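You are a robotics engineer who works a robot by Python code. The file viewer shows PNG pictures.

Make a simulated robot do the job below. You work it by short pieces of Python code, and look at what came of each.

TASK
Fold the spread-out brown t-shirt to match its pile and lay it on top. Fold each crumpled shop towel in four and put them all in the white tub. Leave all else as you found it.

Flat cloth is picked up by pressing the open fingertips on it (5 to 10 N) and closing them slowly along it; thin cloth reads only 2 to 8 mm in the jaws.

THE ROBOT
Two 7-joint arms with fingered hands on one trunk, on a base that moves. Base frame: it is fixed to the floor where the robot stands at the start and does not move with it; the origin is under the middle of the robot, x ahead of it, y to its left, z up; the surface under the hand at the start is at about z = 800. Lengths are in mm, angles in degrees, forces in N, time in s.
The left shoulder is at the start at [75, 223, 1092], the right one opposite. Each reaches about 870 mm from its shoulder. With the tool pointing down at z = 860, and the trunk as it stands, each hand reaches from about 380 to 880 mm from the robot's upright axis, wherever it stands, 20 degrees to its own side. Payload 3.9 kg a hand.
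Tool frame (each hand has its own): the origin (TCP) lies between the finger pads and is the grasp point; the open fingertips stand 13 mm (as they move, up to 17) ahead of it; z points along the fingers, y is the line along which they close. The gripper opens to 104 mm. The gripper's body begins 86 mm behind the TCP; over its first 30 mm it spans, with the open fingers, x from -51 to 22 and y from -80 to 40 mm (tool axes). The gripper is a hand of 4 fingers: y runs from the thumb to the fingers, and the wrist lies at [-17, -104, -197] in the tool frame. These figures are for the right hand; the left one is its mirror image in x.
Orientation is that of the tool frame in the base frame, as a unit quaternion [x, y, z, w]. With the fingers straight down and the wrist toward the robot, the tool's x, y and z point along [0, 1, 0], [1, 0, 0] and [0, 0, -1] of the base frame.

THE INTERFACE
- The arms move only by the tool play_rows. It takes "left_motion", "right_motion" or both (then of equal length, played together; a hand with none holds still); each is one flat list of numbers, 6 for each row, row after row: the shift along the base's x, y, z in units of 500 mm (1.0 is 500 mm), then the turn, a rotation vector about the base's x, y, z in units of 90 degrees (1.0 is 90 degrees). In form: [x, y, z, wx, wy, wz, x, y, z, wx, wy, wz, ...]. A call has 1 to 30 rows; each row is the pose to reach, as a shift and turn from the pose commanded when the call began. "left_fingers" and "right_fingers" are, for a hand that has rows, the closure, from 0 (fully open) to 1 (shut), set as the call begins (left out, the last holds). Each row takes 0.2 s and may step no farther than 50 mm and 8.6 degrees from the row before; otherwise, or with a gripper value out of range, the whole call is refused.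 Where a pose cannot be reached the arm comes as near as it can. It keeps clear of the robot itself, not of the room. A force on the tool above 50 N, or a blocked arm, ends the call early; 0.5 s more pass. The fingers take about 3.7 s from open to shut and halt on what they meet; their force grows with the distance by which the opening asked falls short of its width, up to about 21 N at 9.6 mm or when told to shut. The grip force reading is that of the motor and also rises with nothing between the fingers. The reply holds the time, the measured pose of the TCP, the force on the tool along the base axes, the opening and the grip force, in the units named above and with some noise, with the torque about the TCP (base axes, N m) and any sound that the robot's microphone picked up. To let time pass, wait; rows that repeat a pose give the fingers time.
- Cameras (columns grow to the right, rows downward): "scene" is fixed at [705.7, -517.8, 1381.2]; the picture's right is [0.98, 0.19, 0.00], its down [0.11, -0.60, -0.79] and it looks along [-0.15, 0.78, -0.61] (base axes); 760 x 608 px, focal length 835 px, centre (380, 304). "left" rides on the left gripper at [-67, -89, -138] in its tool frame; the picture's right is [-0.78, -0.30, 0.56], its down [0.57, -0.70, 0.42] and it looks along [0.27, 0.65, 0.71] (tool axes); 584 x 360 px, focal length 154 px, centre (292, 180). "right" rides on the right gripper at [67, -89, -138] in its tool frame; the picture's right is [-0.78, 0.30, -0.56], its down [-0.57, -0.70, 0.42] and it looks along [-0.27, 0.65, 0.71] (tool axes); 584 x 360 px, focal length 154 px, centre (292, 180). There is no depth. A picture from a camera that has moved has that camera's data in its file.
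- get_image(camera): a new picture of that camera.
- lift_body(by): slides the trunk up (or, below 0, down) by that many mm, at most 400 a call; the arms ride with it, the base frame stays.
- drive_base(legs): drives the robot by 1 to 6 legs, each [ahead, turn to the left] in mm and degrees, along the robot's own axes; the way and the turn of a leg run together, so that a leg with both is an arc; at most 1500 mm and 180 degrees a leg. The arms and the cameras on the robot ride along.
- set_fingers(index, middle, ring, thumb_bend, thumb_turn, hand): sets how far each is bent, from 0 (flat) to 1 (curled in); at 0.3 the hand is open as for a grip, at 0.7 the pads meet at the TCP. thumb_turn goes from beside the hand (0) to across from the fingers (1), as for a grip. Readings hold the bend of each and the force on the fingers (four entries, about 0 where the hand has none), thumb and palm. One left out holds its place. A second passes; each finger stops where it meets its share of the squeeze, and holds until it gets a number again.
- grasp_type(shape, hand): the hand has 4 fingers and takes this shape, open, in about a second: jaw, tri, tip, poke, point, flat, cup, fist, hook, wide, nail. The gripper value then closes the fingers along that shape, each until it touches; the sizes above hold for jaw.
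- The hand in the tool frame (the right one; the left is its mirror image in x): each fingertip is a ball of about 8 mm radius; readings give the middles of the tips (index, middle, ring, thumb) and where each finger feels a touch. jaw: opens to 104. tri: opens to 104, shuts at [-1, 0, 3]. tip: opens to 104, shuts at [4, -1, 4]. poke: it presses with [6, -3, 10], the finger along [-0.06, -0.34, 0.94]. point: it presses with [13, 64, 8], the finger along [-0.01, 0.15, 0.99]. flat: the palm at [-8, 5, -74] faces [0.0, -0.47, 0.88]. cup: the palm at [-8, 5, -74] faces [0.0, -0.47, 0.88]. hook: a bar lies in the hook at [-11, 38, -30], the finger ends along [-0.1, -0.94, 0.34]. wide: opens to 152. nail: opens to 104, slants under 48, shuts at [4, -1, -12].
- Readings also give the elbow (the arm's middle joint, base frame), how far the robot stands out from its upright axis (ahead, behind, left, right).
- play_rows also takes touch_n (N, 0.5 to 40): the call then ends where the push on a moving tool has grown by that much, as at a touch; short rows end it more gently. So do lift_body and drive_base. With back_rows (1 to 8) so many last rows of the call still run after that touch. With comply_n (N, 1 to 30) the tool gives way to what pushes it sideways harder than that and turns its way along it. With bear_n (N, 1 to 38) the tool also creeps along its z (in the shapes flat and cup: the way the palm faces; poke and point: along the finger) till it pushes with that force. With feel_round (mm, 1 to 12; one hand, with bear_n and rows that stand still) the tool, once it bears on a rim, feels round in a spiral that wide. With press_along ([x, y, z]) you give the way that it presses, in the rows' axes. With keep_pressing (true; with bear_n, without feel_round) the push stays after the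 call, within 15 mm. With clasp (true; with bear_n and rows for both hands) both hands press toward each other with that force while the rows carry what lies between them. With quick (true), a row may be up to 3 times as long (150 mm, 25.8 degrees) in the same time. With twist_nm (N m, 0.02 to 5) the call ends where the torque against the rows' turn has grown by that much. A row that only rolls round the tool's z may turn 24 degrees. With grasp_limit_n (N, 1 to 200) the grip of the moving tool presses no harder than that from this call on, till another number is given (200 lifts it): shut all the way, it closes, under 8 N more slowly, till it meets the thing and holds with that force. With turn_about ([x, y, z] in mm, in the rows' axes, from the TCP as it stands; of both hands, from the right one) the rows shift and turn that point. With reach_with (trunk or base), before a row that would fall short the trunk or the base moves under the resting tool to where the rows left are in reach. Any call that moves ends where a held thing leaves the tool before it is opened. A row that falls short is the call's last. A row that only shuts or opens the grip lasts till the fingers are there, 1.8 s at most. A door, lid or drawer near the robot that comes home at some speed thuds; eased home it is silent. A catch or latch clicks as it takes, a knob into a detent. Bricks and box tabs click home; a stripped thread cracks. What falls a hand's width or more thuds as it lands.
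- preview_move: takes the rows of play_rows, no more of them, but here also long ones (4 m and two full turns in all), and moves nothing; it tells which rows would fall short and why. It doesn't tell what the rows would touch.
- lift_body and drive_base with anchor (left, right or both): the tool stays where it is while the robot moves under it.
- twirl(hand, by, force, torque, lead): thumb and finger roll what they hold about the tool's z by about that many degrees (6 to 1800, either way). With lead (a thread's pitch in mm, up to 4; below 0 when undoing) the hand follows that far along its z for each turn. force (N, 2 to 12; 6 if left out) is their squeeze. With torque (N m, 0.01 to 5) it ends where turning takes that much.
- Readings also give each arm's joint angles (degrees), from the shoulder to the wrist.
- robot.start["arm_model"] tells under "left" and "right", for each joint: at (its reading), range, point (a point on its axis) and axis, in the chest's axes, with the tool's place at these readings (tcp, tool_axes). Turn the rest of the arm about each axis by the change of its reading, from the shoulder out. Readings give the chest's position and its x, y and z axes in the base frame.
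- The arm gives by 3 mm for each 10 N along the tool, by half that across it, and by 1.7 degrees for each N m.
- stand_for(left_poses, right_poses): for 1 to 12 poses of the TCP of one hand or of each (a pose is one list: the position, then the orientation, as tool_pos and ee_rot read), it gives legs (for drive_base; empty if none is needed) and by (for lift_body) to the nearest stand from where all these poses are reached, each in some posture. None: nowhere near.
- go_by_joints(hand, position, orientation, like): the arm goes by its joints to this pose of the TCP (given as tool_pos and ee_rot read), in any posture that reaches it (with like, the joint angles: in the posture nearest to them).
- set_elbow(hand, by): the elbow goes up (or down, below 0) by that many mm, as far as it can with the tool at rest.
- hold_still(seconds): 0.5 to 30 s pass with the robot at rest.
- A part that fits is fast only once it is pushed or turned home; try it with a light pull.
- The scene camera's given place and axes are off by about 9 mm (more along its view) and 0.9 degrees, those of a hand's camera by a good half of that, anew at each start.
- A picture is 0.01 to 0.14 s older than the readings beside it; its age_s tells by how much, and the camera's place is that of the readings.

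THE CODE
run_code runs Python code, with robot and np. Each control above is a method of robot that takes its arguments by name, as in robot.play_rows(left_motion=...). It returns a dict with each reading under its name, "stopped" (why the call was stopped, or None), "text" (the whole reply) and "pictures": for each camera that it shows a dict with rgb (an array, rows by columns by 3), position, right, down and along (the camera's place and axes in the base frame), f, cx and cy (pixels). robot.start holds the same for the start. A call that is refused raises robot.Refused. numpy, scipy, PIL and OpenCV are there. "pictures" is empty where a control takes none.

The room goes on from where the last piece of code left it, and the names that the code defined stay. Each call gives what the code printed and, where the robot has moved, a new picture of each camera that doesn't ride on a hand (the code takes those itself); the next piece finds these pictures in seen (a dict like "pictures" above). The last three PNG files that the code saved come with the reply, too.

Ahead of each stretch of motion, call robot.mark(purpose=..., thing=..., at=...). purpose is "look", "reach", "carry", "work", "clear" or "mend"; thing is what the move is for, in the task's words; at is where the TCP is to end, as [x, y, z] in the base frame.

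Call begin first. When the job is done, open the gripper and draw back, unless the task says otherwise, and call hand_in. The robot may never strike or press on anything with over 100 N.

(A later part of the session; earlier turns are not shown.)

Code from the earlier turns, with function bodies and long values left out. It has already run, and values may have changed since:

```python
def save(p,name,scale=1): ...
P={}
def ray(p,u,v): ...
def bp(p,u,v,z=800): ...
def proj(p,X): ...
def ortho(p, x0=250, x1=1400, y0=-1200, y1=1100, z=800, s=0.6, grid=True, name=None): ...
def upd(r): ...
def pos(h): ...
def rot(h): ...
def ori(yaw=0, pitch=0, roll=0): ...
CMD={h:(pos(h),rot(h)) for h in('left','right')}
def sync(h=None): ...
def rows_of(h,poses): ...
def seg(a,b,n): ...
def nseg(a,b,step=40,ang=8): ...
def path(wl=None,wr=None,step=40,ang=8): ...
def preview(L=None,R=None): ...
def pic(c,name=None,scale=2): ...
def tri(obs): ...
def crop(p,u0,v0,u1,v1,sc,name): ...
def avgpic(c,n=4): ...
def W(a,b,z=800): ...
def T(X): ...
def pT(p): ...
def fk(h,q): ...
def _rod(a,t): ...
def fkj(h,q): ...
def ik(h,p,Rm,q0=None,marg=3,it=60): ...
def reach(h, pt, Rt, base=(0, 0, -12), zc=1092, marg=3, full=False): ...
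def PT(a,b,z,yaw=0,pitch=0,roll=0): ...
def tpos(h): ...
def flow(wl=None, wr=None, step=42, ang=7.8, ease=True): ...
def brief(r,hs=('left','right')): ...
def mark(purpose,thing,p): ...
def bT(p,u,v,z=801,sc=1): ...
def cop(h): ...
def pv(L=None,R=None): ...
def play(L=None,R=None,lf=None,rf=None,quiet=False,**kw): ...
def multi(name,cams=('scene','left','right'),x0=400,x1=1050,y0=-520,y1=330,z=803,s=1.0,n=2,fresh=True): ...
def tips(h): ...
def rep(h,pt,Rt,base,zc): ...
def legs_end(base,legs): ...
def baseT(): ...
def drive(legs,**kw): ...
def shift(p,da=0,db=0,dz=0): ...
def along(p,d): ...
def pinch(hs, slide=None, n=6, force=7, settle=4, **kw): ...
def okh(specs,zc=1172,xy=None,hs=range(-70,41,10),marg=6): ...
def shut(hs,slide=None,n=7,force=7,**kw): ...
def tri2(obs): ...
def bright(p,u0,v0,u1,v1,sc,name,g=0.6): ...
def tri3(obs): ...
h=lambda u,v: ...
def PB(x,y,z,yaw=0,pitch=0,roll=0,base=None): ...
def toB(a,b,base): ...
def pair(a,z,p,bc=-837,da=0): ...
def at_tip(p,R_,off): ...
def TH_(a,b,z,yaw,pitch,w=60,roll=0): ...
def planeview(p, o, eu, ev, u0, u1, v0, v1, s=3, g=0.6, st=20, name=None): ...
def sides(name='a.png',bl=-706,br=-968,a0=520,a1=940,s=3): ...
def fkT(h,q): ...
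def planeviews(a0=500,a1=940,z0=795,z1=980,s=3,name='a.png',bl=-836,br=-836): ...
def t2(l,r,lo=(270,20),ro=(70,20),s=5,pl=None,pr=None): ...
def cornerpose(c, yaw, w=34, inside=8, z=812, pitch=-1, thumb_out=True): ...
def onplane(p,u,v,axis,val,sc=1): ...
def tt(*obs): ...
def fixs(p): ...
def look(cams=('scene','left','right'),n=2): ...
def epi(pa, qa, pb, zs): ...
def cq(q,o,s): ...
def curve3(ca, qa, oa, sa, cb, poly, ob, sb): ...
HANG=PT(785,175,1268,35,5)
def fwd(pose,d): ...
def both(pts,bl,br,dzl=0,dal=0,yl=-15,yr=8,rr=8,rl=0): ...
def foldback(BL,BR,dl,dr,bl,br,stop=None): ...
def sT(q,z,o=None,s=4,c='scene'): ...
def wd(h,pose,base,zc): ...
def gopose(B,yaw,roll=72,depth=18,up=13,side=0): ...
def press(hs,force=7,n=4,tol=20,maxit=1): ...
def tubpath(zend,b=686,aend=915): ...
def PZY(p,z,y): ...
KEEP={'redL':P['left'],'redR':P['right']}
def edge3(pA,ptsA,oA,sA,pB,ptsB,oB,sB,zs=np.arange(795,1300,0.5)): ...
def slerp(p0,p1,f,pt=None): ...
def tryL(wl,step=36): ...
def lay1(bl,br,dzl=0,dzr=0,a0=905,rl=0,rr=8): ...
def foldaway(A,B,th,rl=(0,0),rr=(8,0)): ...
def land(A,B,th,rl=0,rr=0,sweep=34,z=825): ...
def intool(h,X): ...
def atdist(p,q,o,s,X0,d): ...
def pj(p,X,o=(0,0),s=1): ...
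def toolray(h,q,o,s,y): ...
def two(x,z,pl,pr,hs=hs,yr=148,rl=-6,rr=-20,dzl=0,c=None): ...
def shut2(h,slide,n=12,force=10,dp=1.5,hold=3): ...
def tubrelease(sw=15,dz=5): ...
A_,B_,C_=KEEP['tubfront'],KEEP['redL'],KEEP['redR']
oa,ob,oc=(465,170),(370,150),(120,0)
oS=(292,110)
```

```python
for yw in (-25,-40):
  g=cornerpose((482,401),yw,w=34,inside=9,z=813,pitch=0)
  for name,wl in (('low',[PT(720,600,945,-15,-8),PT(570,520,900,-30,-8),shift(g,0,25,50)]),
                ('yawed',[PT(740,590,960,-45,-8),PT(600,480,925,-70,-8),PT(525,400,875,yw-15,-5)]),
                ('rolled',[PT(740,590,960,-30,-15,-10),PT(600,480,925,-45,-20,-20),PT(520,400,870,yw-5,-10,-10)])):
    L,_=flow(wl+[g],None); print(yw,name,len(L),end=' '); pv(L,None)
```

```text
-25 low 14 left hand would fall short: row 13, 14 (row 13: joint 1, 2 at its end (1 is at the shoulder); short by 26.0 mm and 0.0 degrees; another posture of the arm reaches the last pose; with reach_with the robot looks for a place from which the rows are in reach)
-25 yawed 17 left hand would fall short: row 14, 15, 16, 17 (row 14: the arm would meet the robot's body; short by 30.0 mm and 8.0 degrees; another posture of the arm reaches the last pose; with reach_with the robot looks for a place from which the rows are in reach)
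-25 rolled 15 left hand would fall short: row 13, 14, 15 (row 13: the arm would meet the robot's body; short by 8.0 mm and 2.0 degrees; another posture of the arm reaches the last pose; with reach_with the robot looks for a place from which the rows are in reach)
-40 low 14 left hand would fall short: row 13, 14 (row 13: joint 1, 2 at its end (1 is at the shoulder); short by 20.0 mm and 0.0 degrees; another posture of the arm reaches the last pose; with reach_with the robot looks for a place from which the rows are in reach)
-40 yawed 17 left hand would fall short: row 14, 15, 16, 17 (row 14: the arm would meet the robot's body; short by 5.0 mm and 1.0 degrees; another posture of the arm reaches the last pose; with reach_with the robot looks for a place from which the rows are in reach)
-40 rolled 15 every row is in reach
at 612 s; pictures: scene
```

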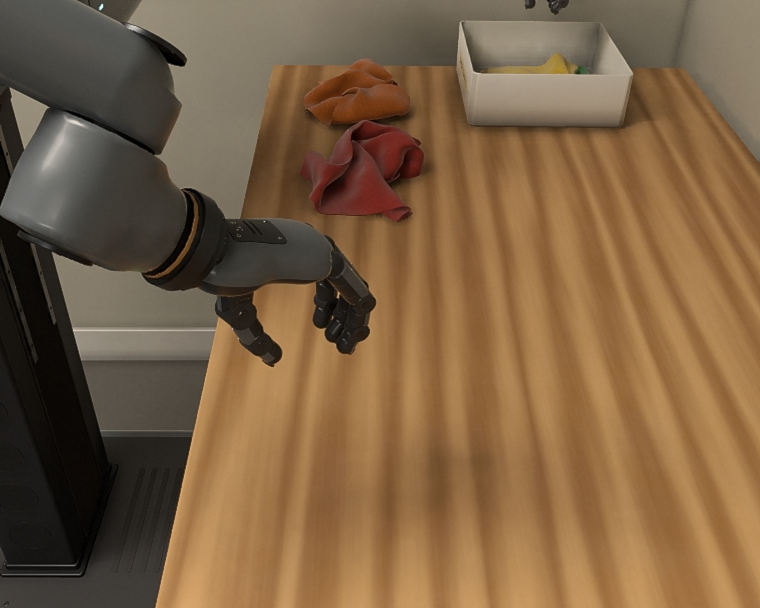

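```python
TOW='red shop towel'
g=cornerpose((482,401),-40,w=34,inside=9,z=813,pitch=0); print(T(g[0]))
pre=PT(530,408,885,-45,-12,-12)
L,_=flow([PT(740,590,965,-30,-15,-10),PT(610,485,940,-45,-20,-20),pre],None)
if pv(L+seg(pre,g,4),None):
    mark('reach',TOW,pre); r=play(L,None,lf=0.67)
    look(n=4); save(P['left'],'l.png',2); bright(P['left'],230,130,480,340,4.5,'l2.png',0.55)
```

```text
[508.04551107 379.14522127 813.        ]
every row is in reach
t=615.9 stopped=None
  left: T=[530.4 408.1 884.9] F=[0.2, 0.0, -0.9] w=34.3 gf=0.0 ff=[0.1, 0.0, 0.0, 0.0, 0.0, 0.1] elbowT=[ 219.  636. 1007.]
at 616 s; pictures: scene, l.png, l2.png
```

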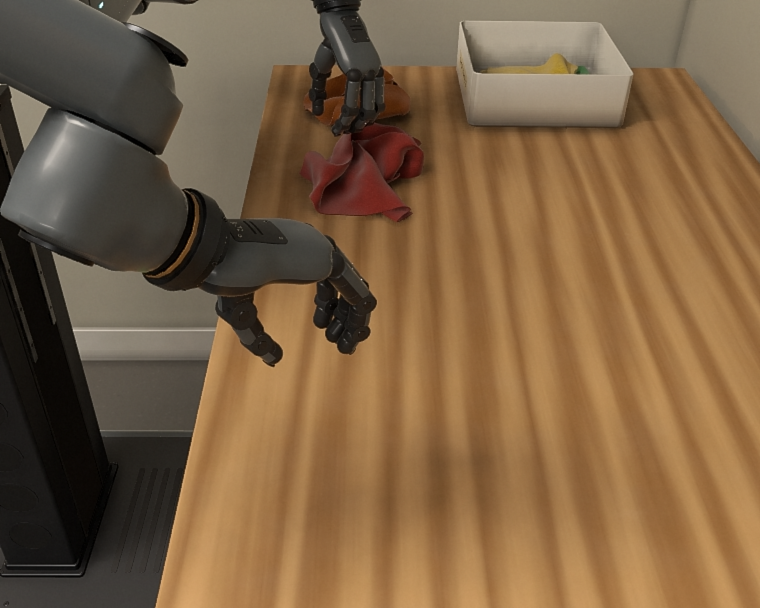

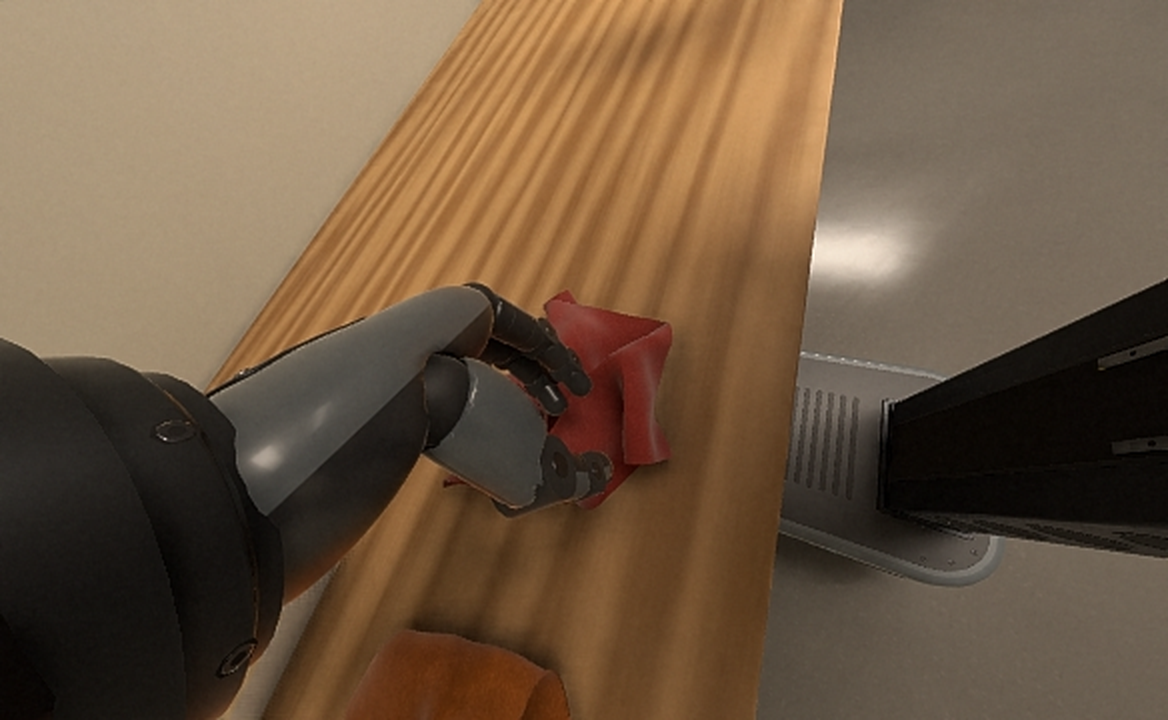

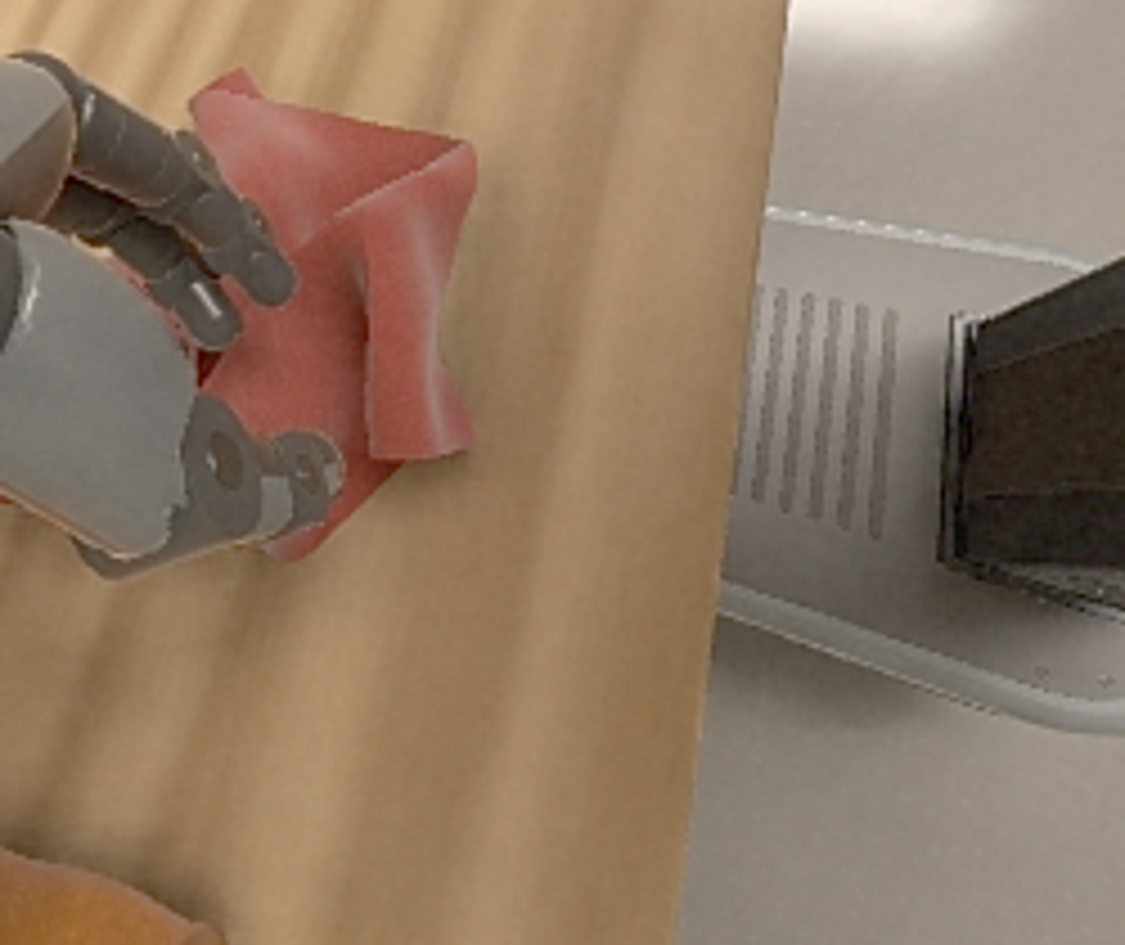

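```python
print(np.round(T(P['left']['position'])))
bright(P['left'],290,150,350,260,10,'l2.png',0.5)
bright(P['scene'],295,135,365,222,12,'s2.png',0.5)
bright(P['right'],78,5,135,72,15,'r.png',0.5)
```

```text
[ 465.  426. 1049.]
at 616 s; pictures: l2.png, s2.png, r.png
```

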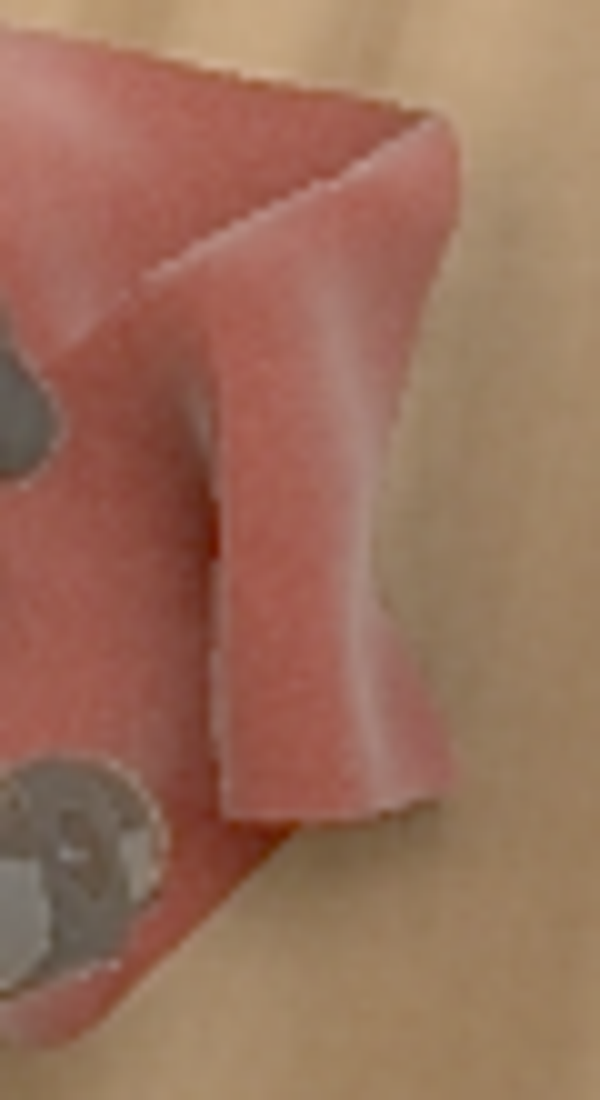

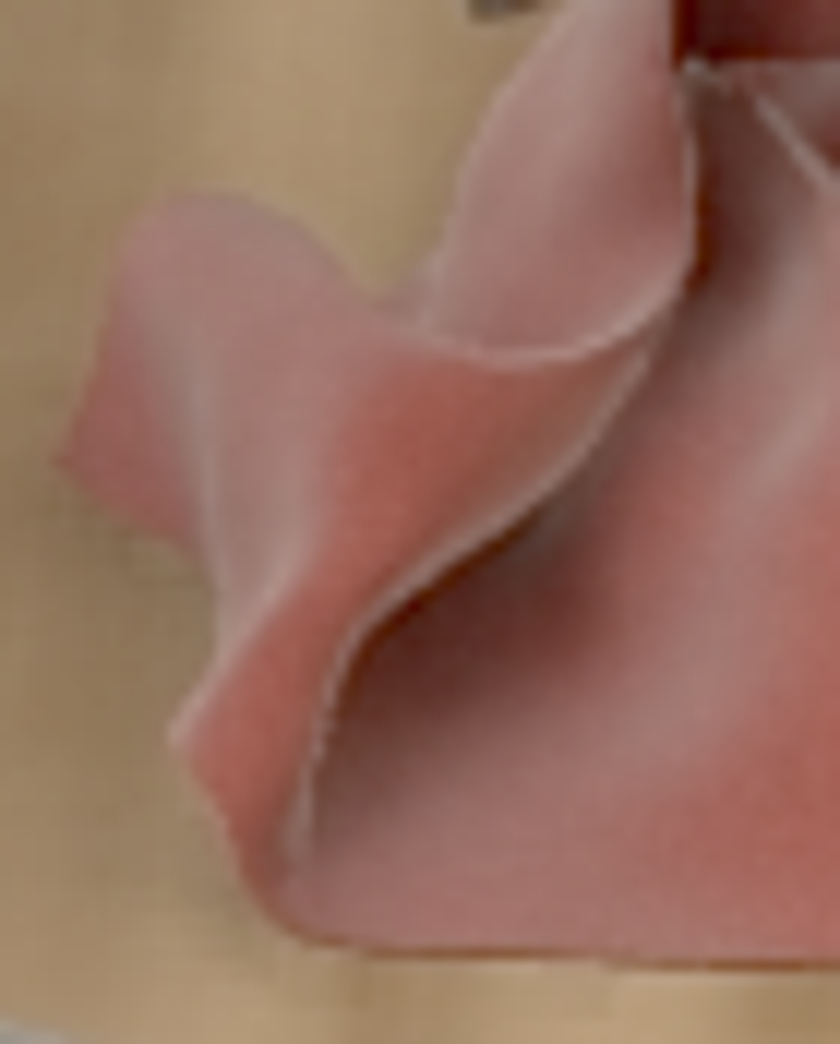

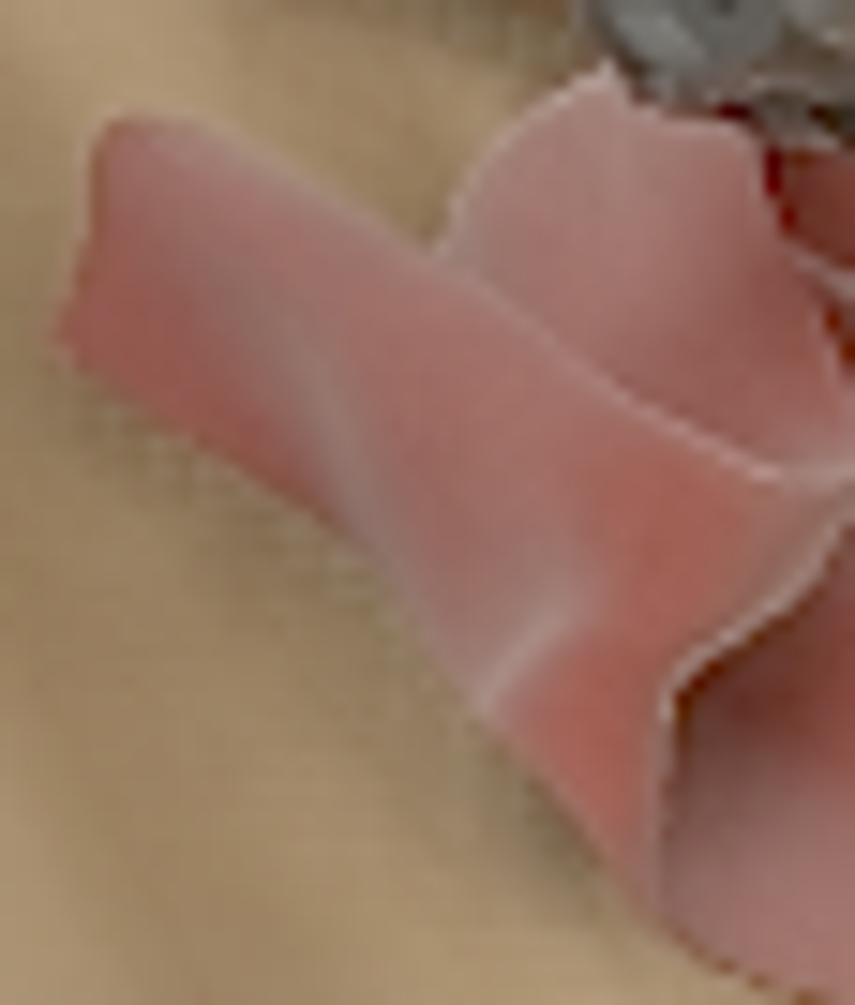

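```python
print(tt(('scene',(50,460),(295,135),12),('right',(55,330),(78,5),15),('left',(457,790),(290,150),10)))
print('fold-back', sT((222,820),825,(290,150),10,'left'), 'base edge meets', sT((295,825),803,(290,150),10,'left'),'waist',sT((370,570),803,(290,150),10,'left'))
for yw in (-40,-48):
    g=cornerpose((483,401),yw,w=17,inside=1,z=812,pitch=0)
    mid=PT(*T(shift(g,3,2,38)[0]),yw-1,-3,-3)
    L,_=flow([mid,g],None,step=22); print(yw,T(g[0]).round(),end=' ')
    if pv(L+[shift(g,0,0,-4)],None): break
```

```text
(array([483., 405., 800.]), [[2.0, -0.4], [0.4, 0.2], [2.4, 0.5]])
fold-back [514. 421. 825.] base edge meets [508. 417. 803.] waist [507. 377. 803.]
-40 [496. 390. 812.] left hand would fall short: row 2, 3, 4, 5, 6, 7 (row 2: the arm would meet the robot's body; short by 4.0 mm and 1.0 degrees; another posture of the arm reaches the last pose; with reach_with the robot looks for a place from which the rows are in reach)
-48 [495. 388. 812.] left hand would fall short: row 3, 4, 5, 6, 7 (row 3: the arm would meet the robot's body; short by 19.0 mm and 5.0 degrees; another posture of the arm reaches the last pose; with reach_with the robot looks for a place from which the rows are in reach)
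at 616 s; pictures: scene
```

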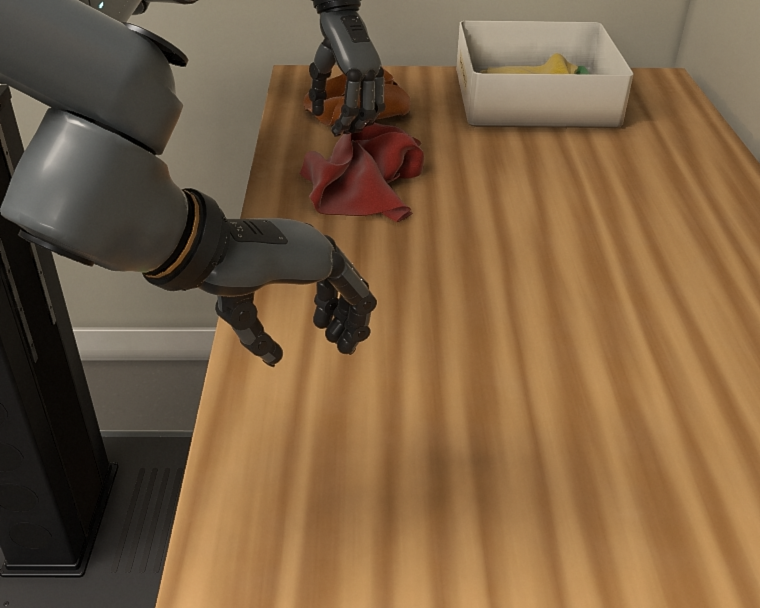

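```python
edge3(P['left'],[(370,800),(350,700),(350,600),(360,500)],(290,150),10,P['scene'],[(110,290),(150,330),(190,420),(212,520),(220,620)],(295,135),12)
edge3(P['left'],[(225,815),(222,700),(225,550),(215,400)],(290,150),10,P['scene'],[(170,192),(250,200),(320,255),(380,315),(450,355),(520,368),(600,350)],(295,135),12)
for yw,pt,ro in ((-15,-8,-3),(-20,-10,-5),(-25,-12,-6),(-25,-16,-6),(-30,-18,-8)):
    g=PT(506,401,819.5,yw,pt,ro); mid=PT(509,402,852,yw-4,pt,ro)
    L,_=flow([mid,g],None,step=22); print(yw,pt,ro,end=' ')
    if pv(L+[shift(g,0,0,-3)],None): break
```

```text
(370, 800) [500. 410. 790.] 0.9
(350, 700) [503. 398. 810.] 4.2
(350, 600) [506. 385. 817.] 5.3
(360, 500) [507. 371. 824.] 5.3
(225, 815) [516. 420. 815.] 0.1
(222, 700) [520. 404. 819.] 0.1
(225, 550) [523. 384. 828.] 0.1
(215, 400) [530. 364. 835.] 0.1
-15 -8 -3 left hand would fall short: row 3, 4, 5, 6, 7, 8 (row 3: the arm would meet the robot's body; short by 9.0 mm and 6.0 degrees; another posture of the arm reaches the last pose; with reach_with the robot looks for a place from which the rows are in reach)
-20 -10 -5 left hand would fall short: row 3, 4 (row 3: the arm would meet the robot's body; short by 8.0 mm and 4.0 degrees; another posture of the arm reaches the last pose; with reach_with the robot looks for a place from which the rows are in reach)
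-25 -12 -6 every row is in reach
at 616 s; pictures: scene
```

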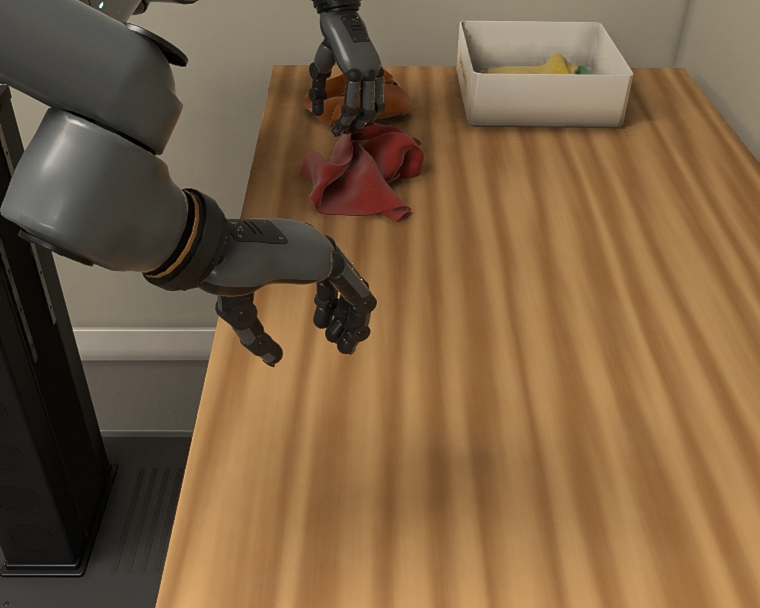

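```python
g=PT(511,396,821,-23,-12,-6); mid=PT(514,398,852,-27,-12,-6)
L,_=flow([mid,g],None,step=22)
if pv(L+[shift(g,0,0,-3)],None):
    mark('reach',TOW,g); r=play(L,None,touch_n=6)
    look(n=3); bright(P['left'],250,150,380,280,8,'l2.png',0.5); bright(P['scene'],280,110,400,222,9,'s2.png',0.5)
```

```text
every row is in reach
t=619.0 stopped=None
  left: T=[510.7 395.4 821.2] F=[0.2, -0.2, 1.9] w=34.3 gf=0.1 ff=[0.1, 0.1, 0.1, 0.0, 0.0, 0.0] elbowT=[128. 488. 970.]
at 619 s; pictures: scene, l2.png, s2.png
```

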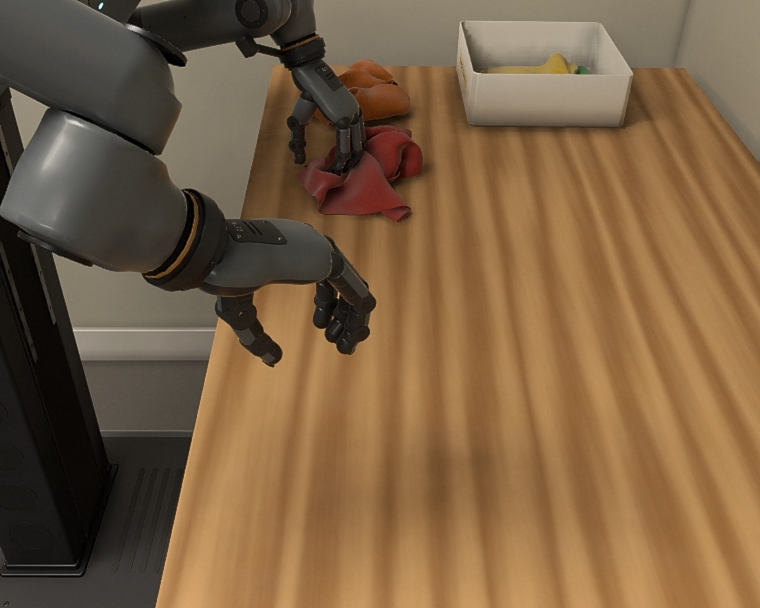

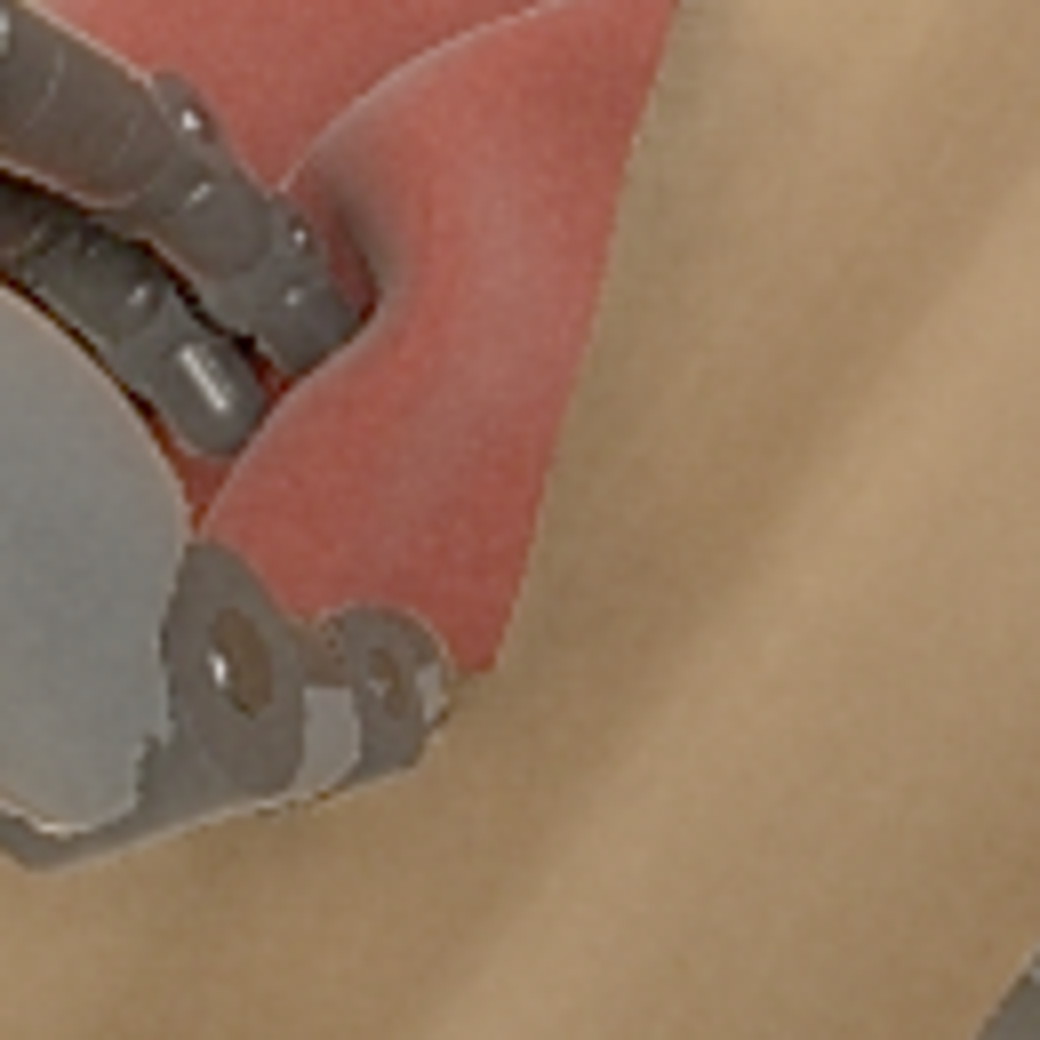

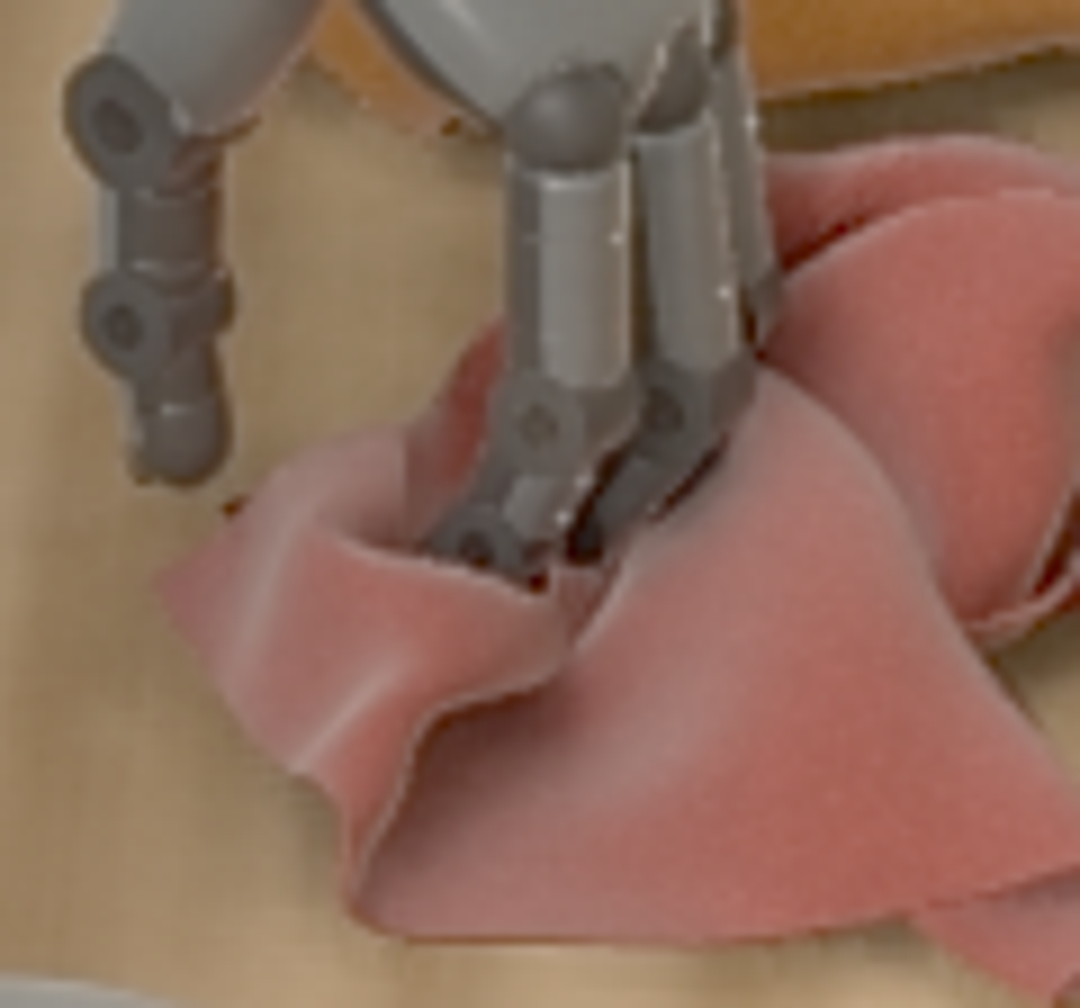

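```python
print(tt(('scene',(152,585),(280,110),9),('left',(495,668),(250,150),8)), tips('left'))
print(sT((680,0),803,(250,150),8,'left'),sT((590,330),803,(250,150),8,'left'))
for yw,pt in ((-23,-1),(-30,-1),(-35,-2)):
    g2=PT(511,390,814,yw,pt,-3); L,_=flow([g2],None,step=10,ang=5); print(yw,end=' ')
    if pv(L+[shift(g2,0,0,-3)],None): break
```

```text
(array([480., 401., 800.]), [[1.7, -0.7], [2.2, 1.0]]) [[528. 378. 813.]
 [537. 396. 811.]
 [546. 415. 813.]
 [486. 406. 823.]]
[520. 302. 803.] [500. 354. 803.]
-23 every row is in reach
at 619 s; pictures: scene
```

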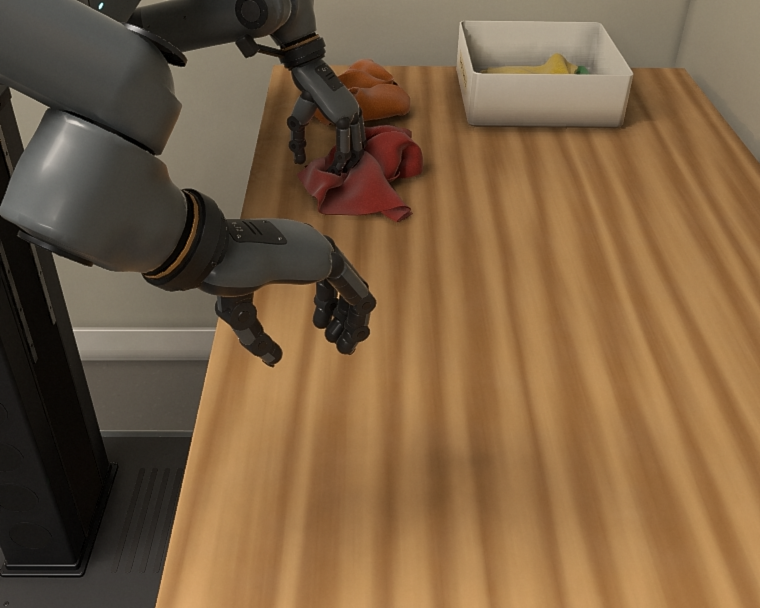

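```python
for yw,pt in ((-16,4),(-20,3),(-24,3),(-24,1),(-28,1)):
    d=np.array([np.cos(np.radians(yw)),np.sin(np.radians(yw))])
    c=np.array([488,398.5])+d*25.5
    g2=PT(*c,813.5,yw,pt,-2); L,_=flow([g2],None,step=10,ang=5); print(yw,pt,c.round(),end=' ')
    if pv(L+[shift(g2,0,0,-2),along(g2,-8),along(g2,-14)],None): break
```

```text
-16 4 [513. 391.] every row is in reach
at 619 s; pictures: scene
```

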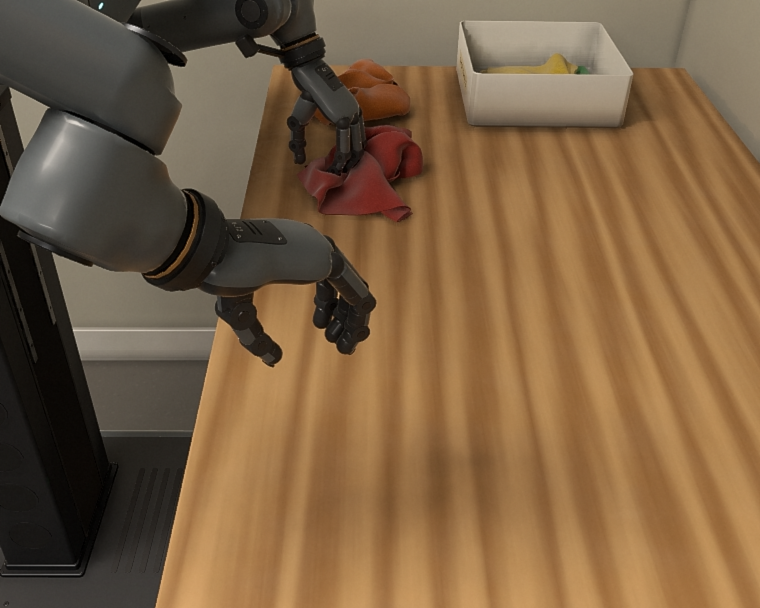

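```python
mark('reach',TOW,g2); r=play(L,None)
r=play([CMD['left']]*3,None,bear_n=5); print(cop('left'),tips('left'))
look(n=3); bright(P['left'],250,150,380,280,8,'l2.png',0.5); bright(P['scene'],280,110,400,222,9,'s2.png',0.5)
```

```text
t=620.7 stopped=None
  left: T=[511.5 391.1 814.7] F=[-0.9, 0.4, 4.1] w=34.9 gf=0.0 ff=[0.1, 0.0, 0.0, 0.0, 3.2, 0.0] elbowT=[  61.  484. 1016.]
t=621.6 stopped=None
  left: T=[511.5 391.  814.6] F=[-0.4, 0.5, 4.8] w=35.8 gf=0.1 ff=[0.1, 0.0, 0.0, 0.0, 4.5, 0.0] elbowT=[  61.  484. 1015.]
[  2. -33.] [[533. 376. 812.]
 [539. 394. 813.]
 [544. 415. 815.]
 [486. 398. 809.]]
at 622 s; pictures: scene, l2.png, s2.png
```

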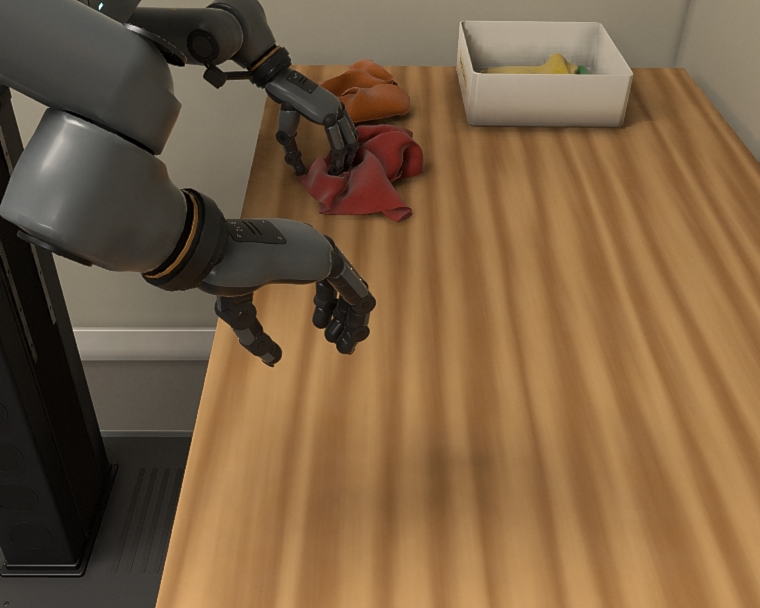

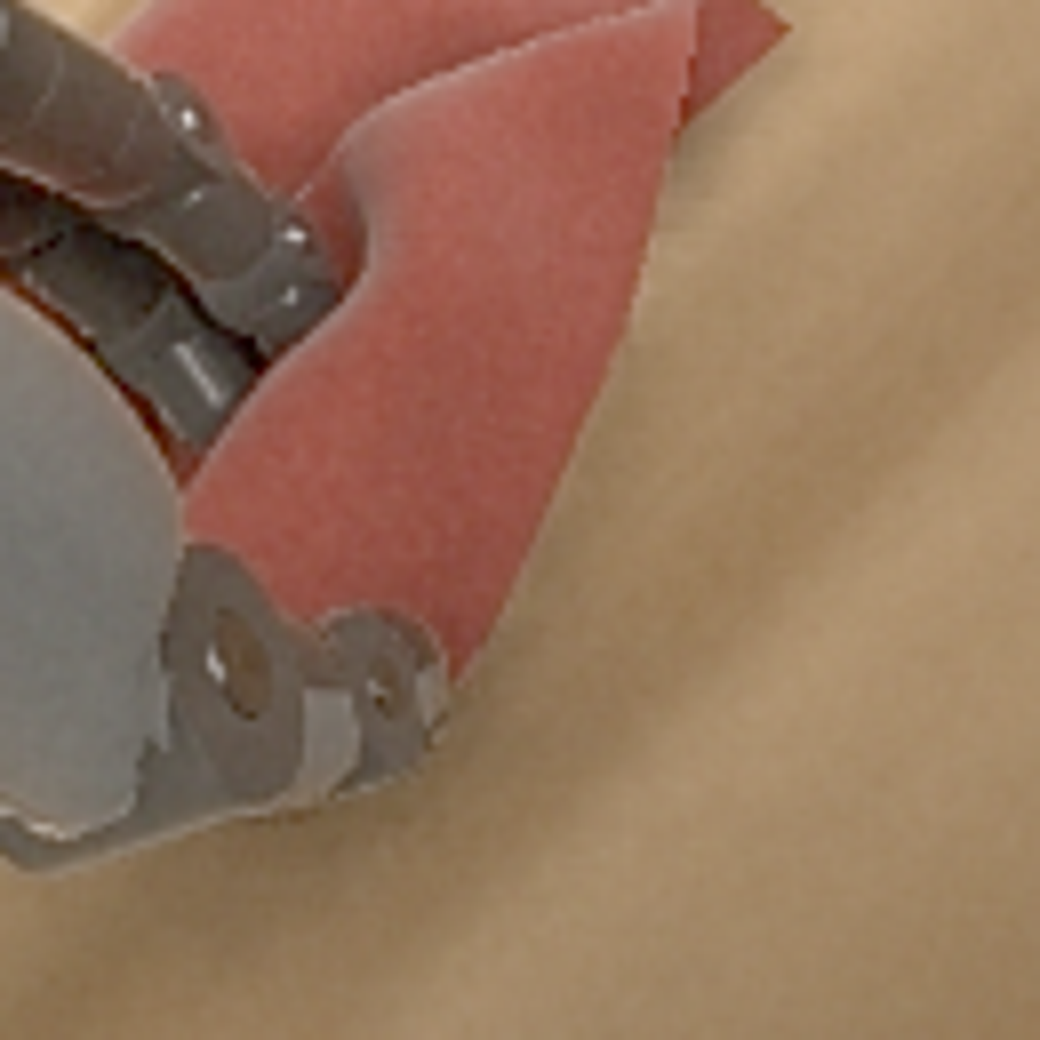

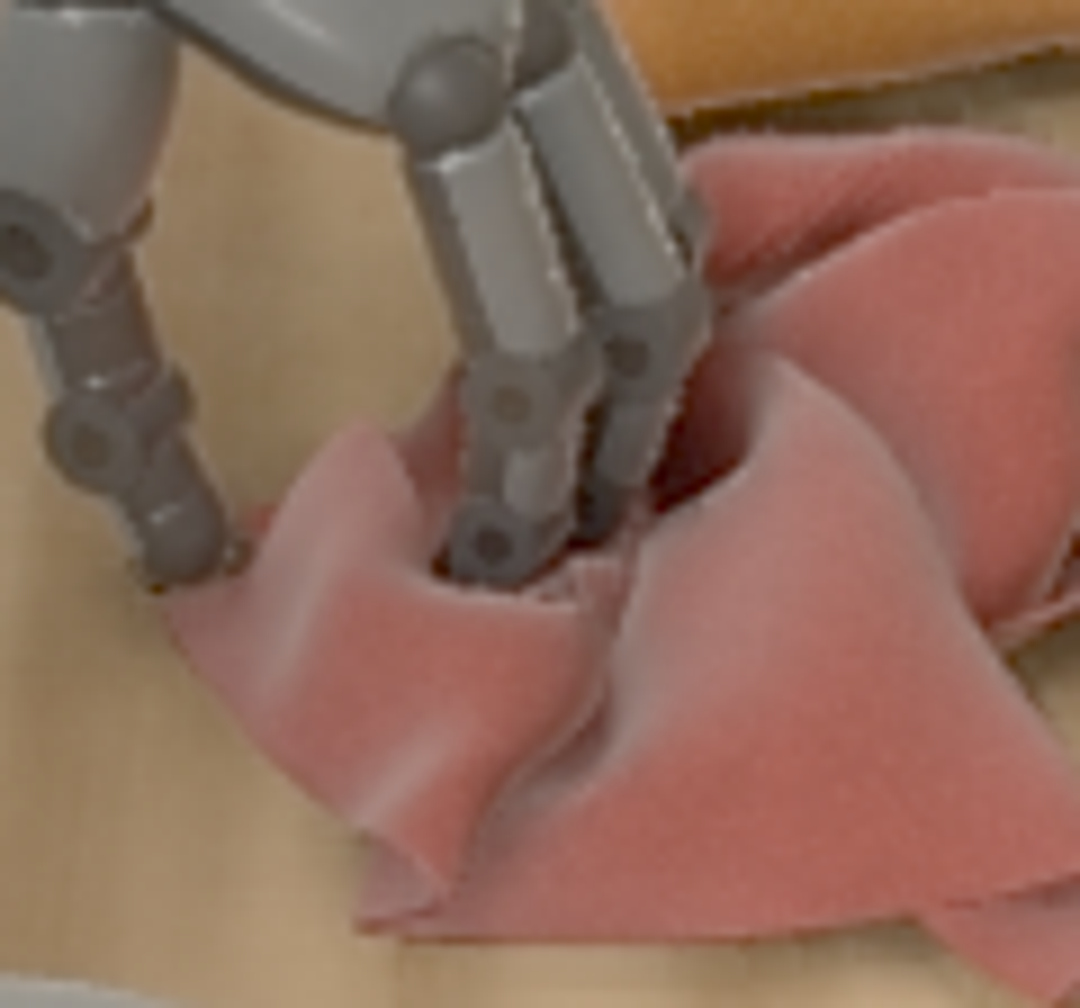

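```python
p0=CMD['left']; print(T(p0[0]))
Q=[shift(along(p0,-13*i/6),0,0,max(0,i-1)*0.8) for i in range(1,7)]; Q+=[Q[-1]]*3
if pv(Q,None):
    mark('work',TOW,Q[-1]); r=play(Q,None,lf=1); print(r['left_fingertips'])
    look(n=3); bright(P['left'],250,150,380,280,8,'l2.png',0.5); bright(P['scene'],280,110,400,222,9,'s2.png',0.5)
```

```text
[511.47107918 391.00354879 812.68      ]
every row is in reach
t=623.9 stopped=None
  left: T=[500.  394.7 817.4] F=[0.0, -0.3, 0.7] w=0.0 gf=21.2 ff=[0.1, 0.1, 0.1, 0.1, 0.2, 0.1] elbowT=[  48.  485. 1028.]
[[-6.4, 3.6, 4.0], [11.5, 3.5, 5.0], [28.5, 1.6, -0.6], [-0.2, -11.5, 3.5]]
at 624 s; pictures: scene, l2.png, s2.png
```

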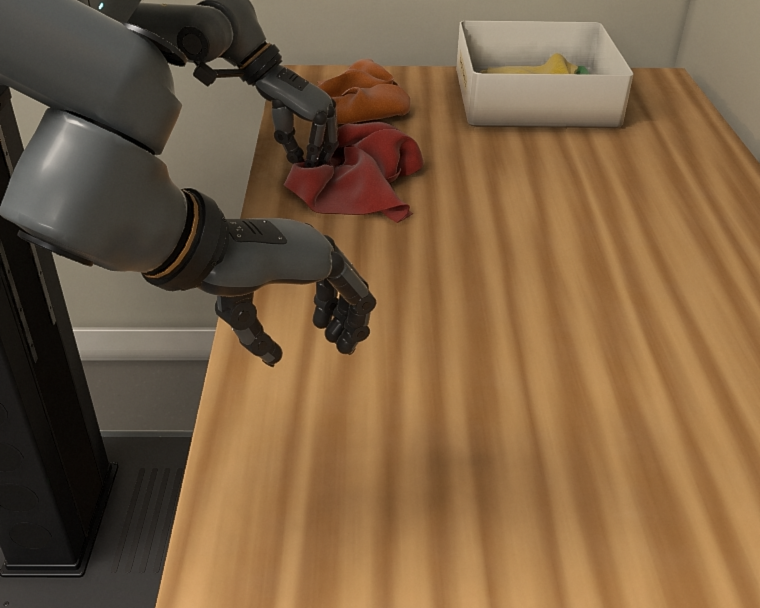

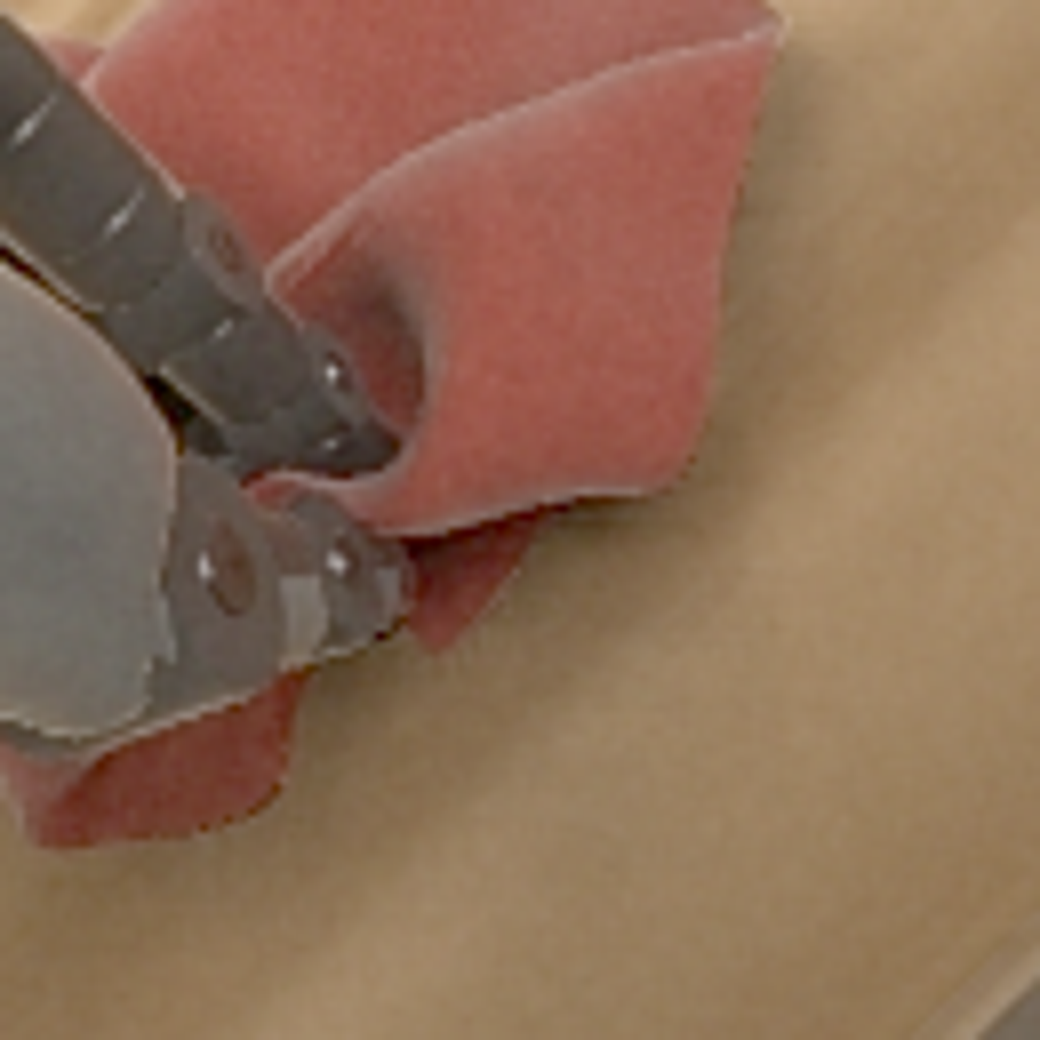

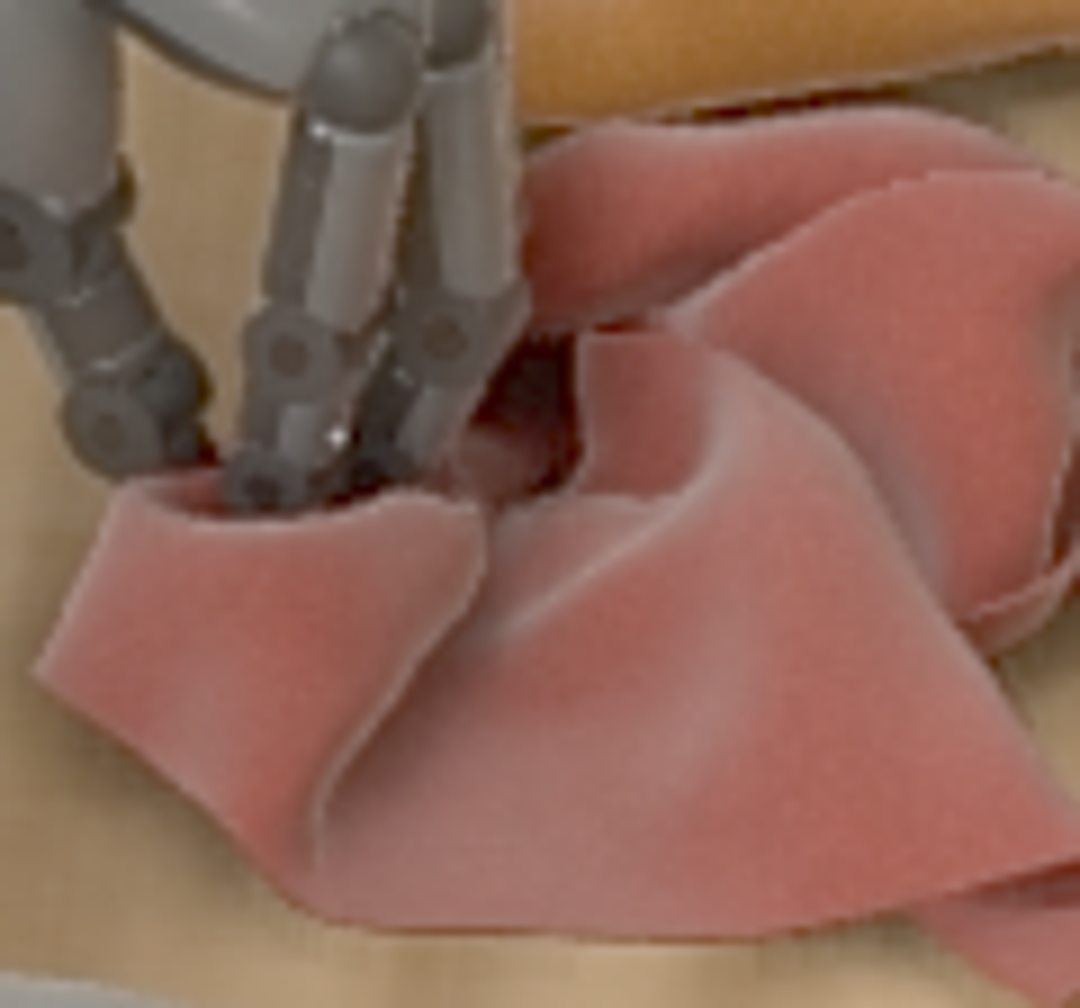

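```python
l0,r0=CMD['left'],CMD['right']
RP=fwd(PT(726,129,994,-40,0,72),-120)
WL=[PT(545,385,900,-14,-6,-4),PT(650,340,1060,-2,-4,-2),PT(750,240,1210,22,3,0),HANG]
WR=[slerp(r0,RP,0.15,(560,-155,965)),slerp(r0,RP,0.45,(630,-120,975)),slerp(r0,RP,0.85,(655,-20,1010)),RP]
L,R=flow(WL,WR,step=34); print(len(L)); ok=pv(L,R)
```

```text
19
left hand would fall short: row 1, 2, 3, 4, 5, 6, 7, 8, 9, 10, 11, 12, 13, 14, 15, 16, 17, 18, 19 (row 1: joint 4 at its end (1 is at the shoulder); short by 3.0 mm and 0.0 degrees; another posture of the arm reaches the last pose; with reach_with the robot looks for a place from which the rows are in reach)
right hand would fall short: row 15, 16, 17, 18, 19 (row 15: joint 3, 4 at its end (1 is at the shoulder); short by 4.0 mm and 1.0 degrees; another posture of the arm reaches the last pose; with reach_with the robot looks for a place from which the rows are in reach)
at 624 s; pictures: scene
```

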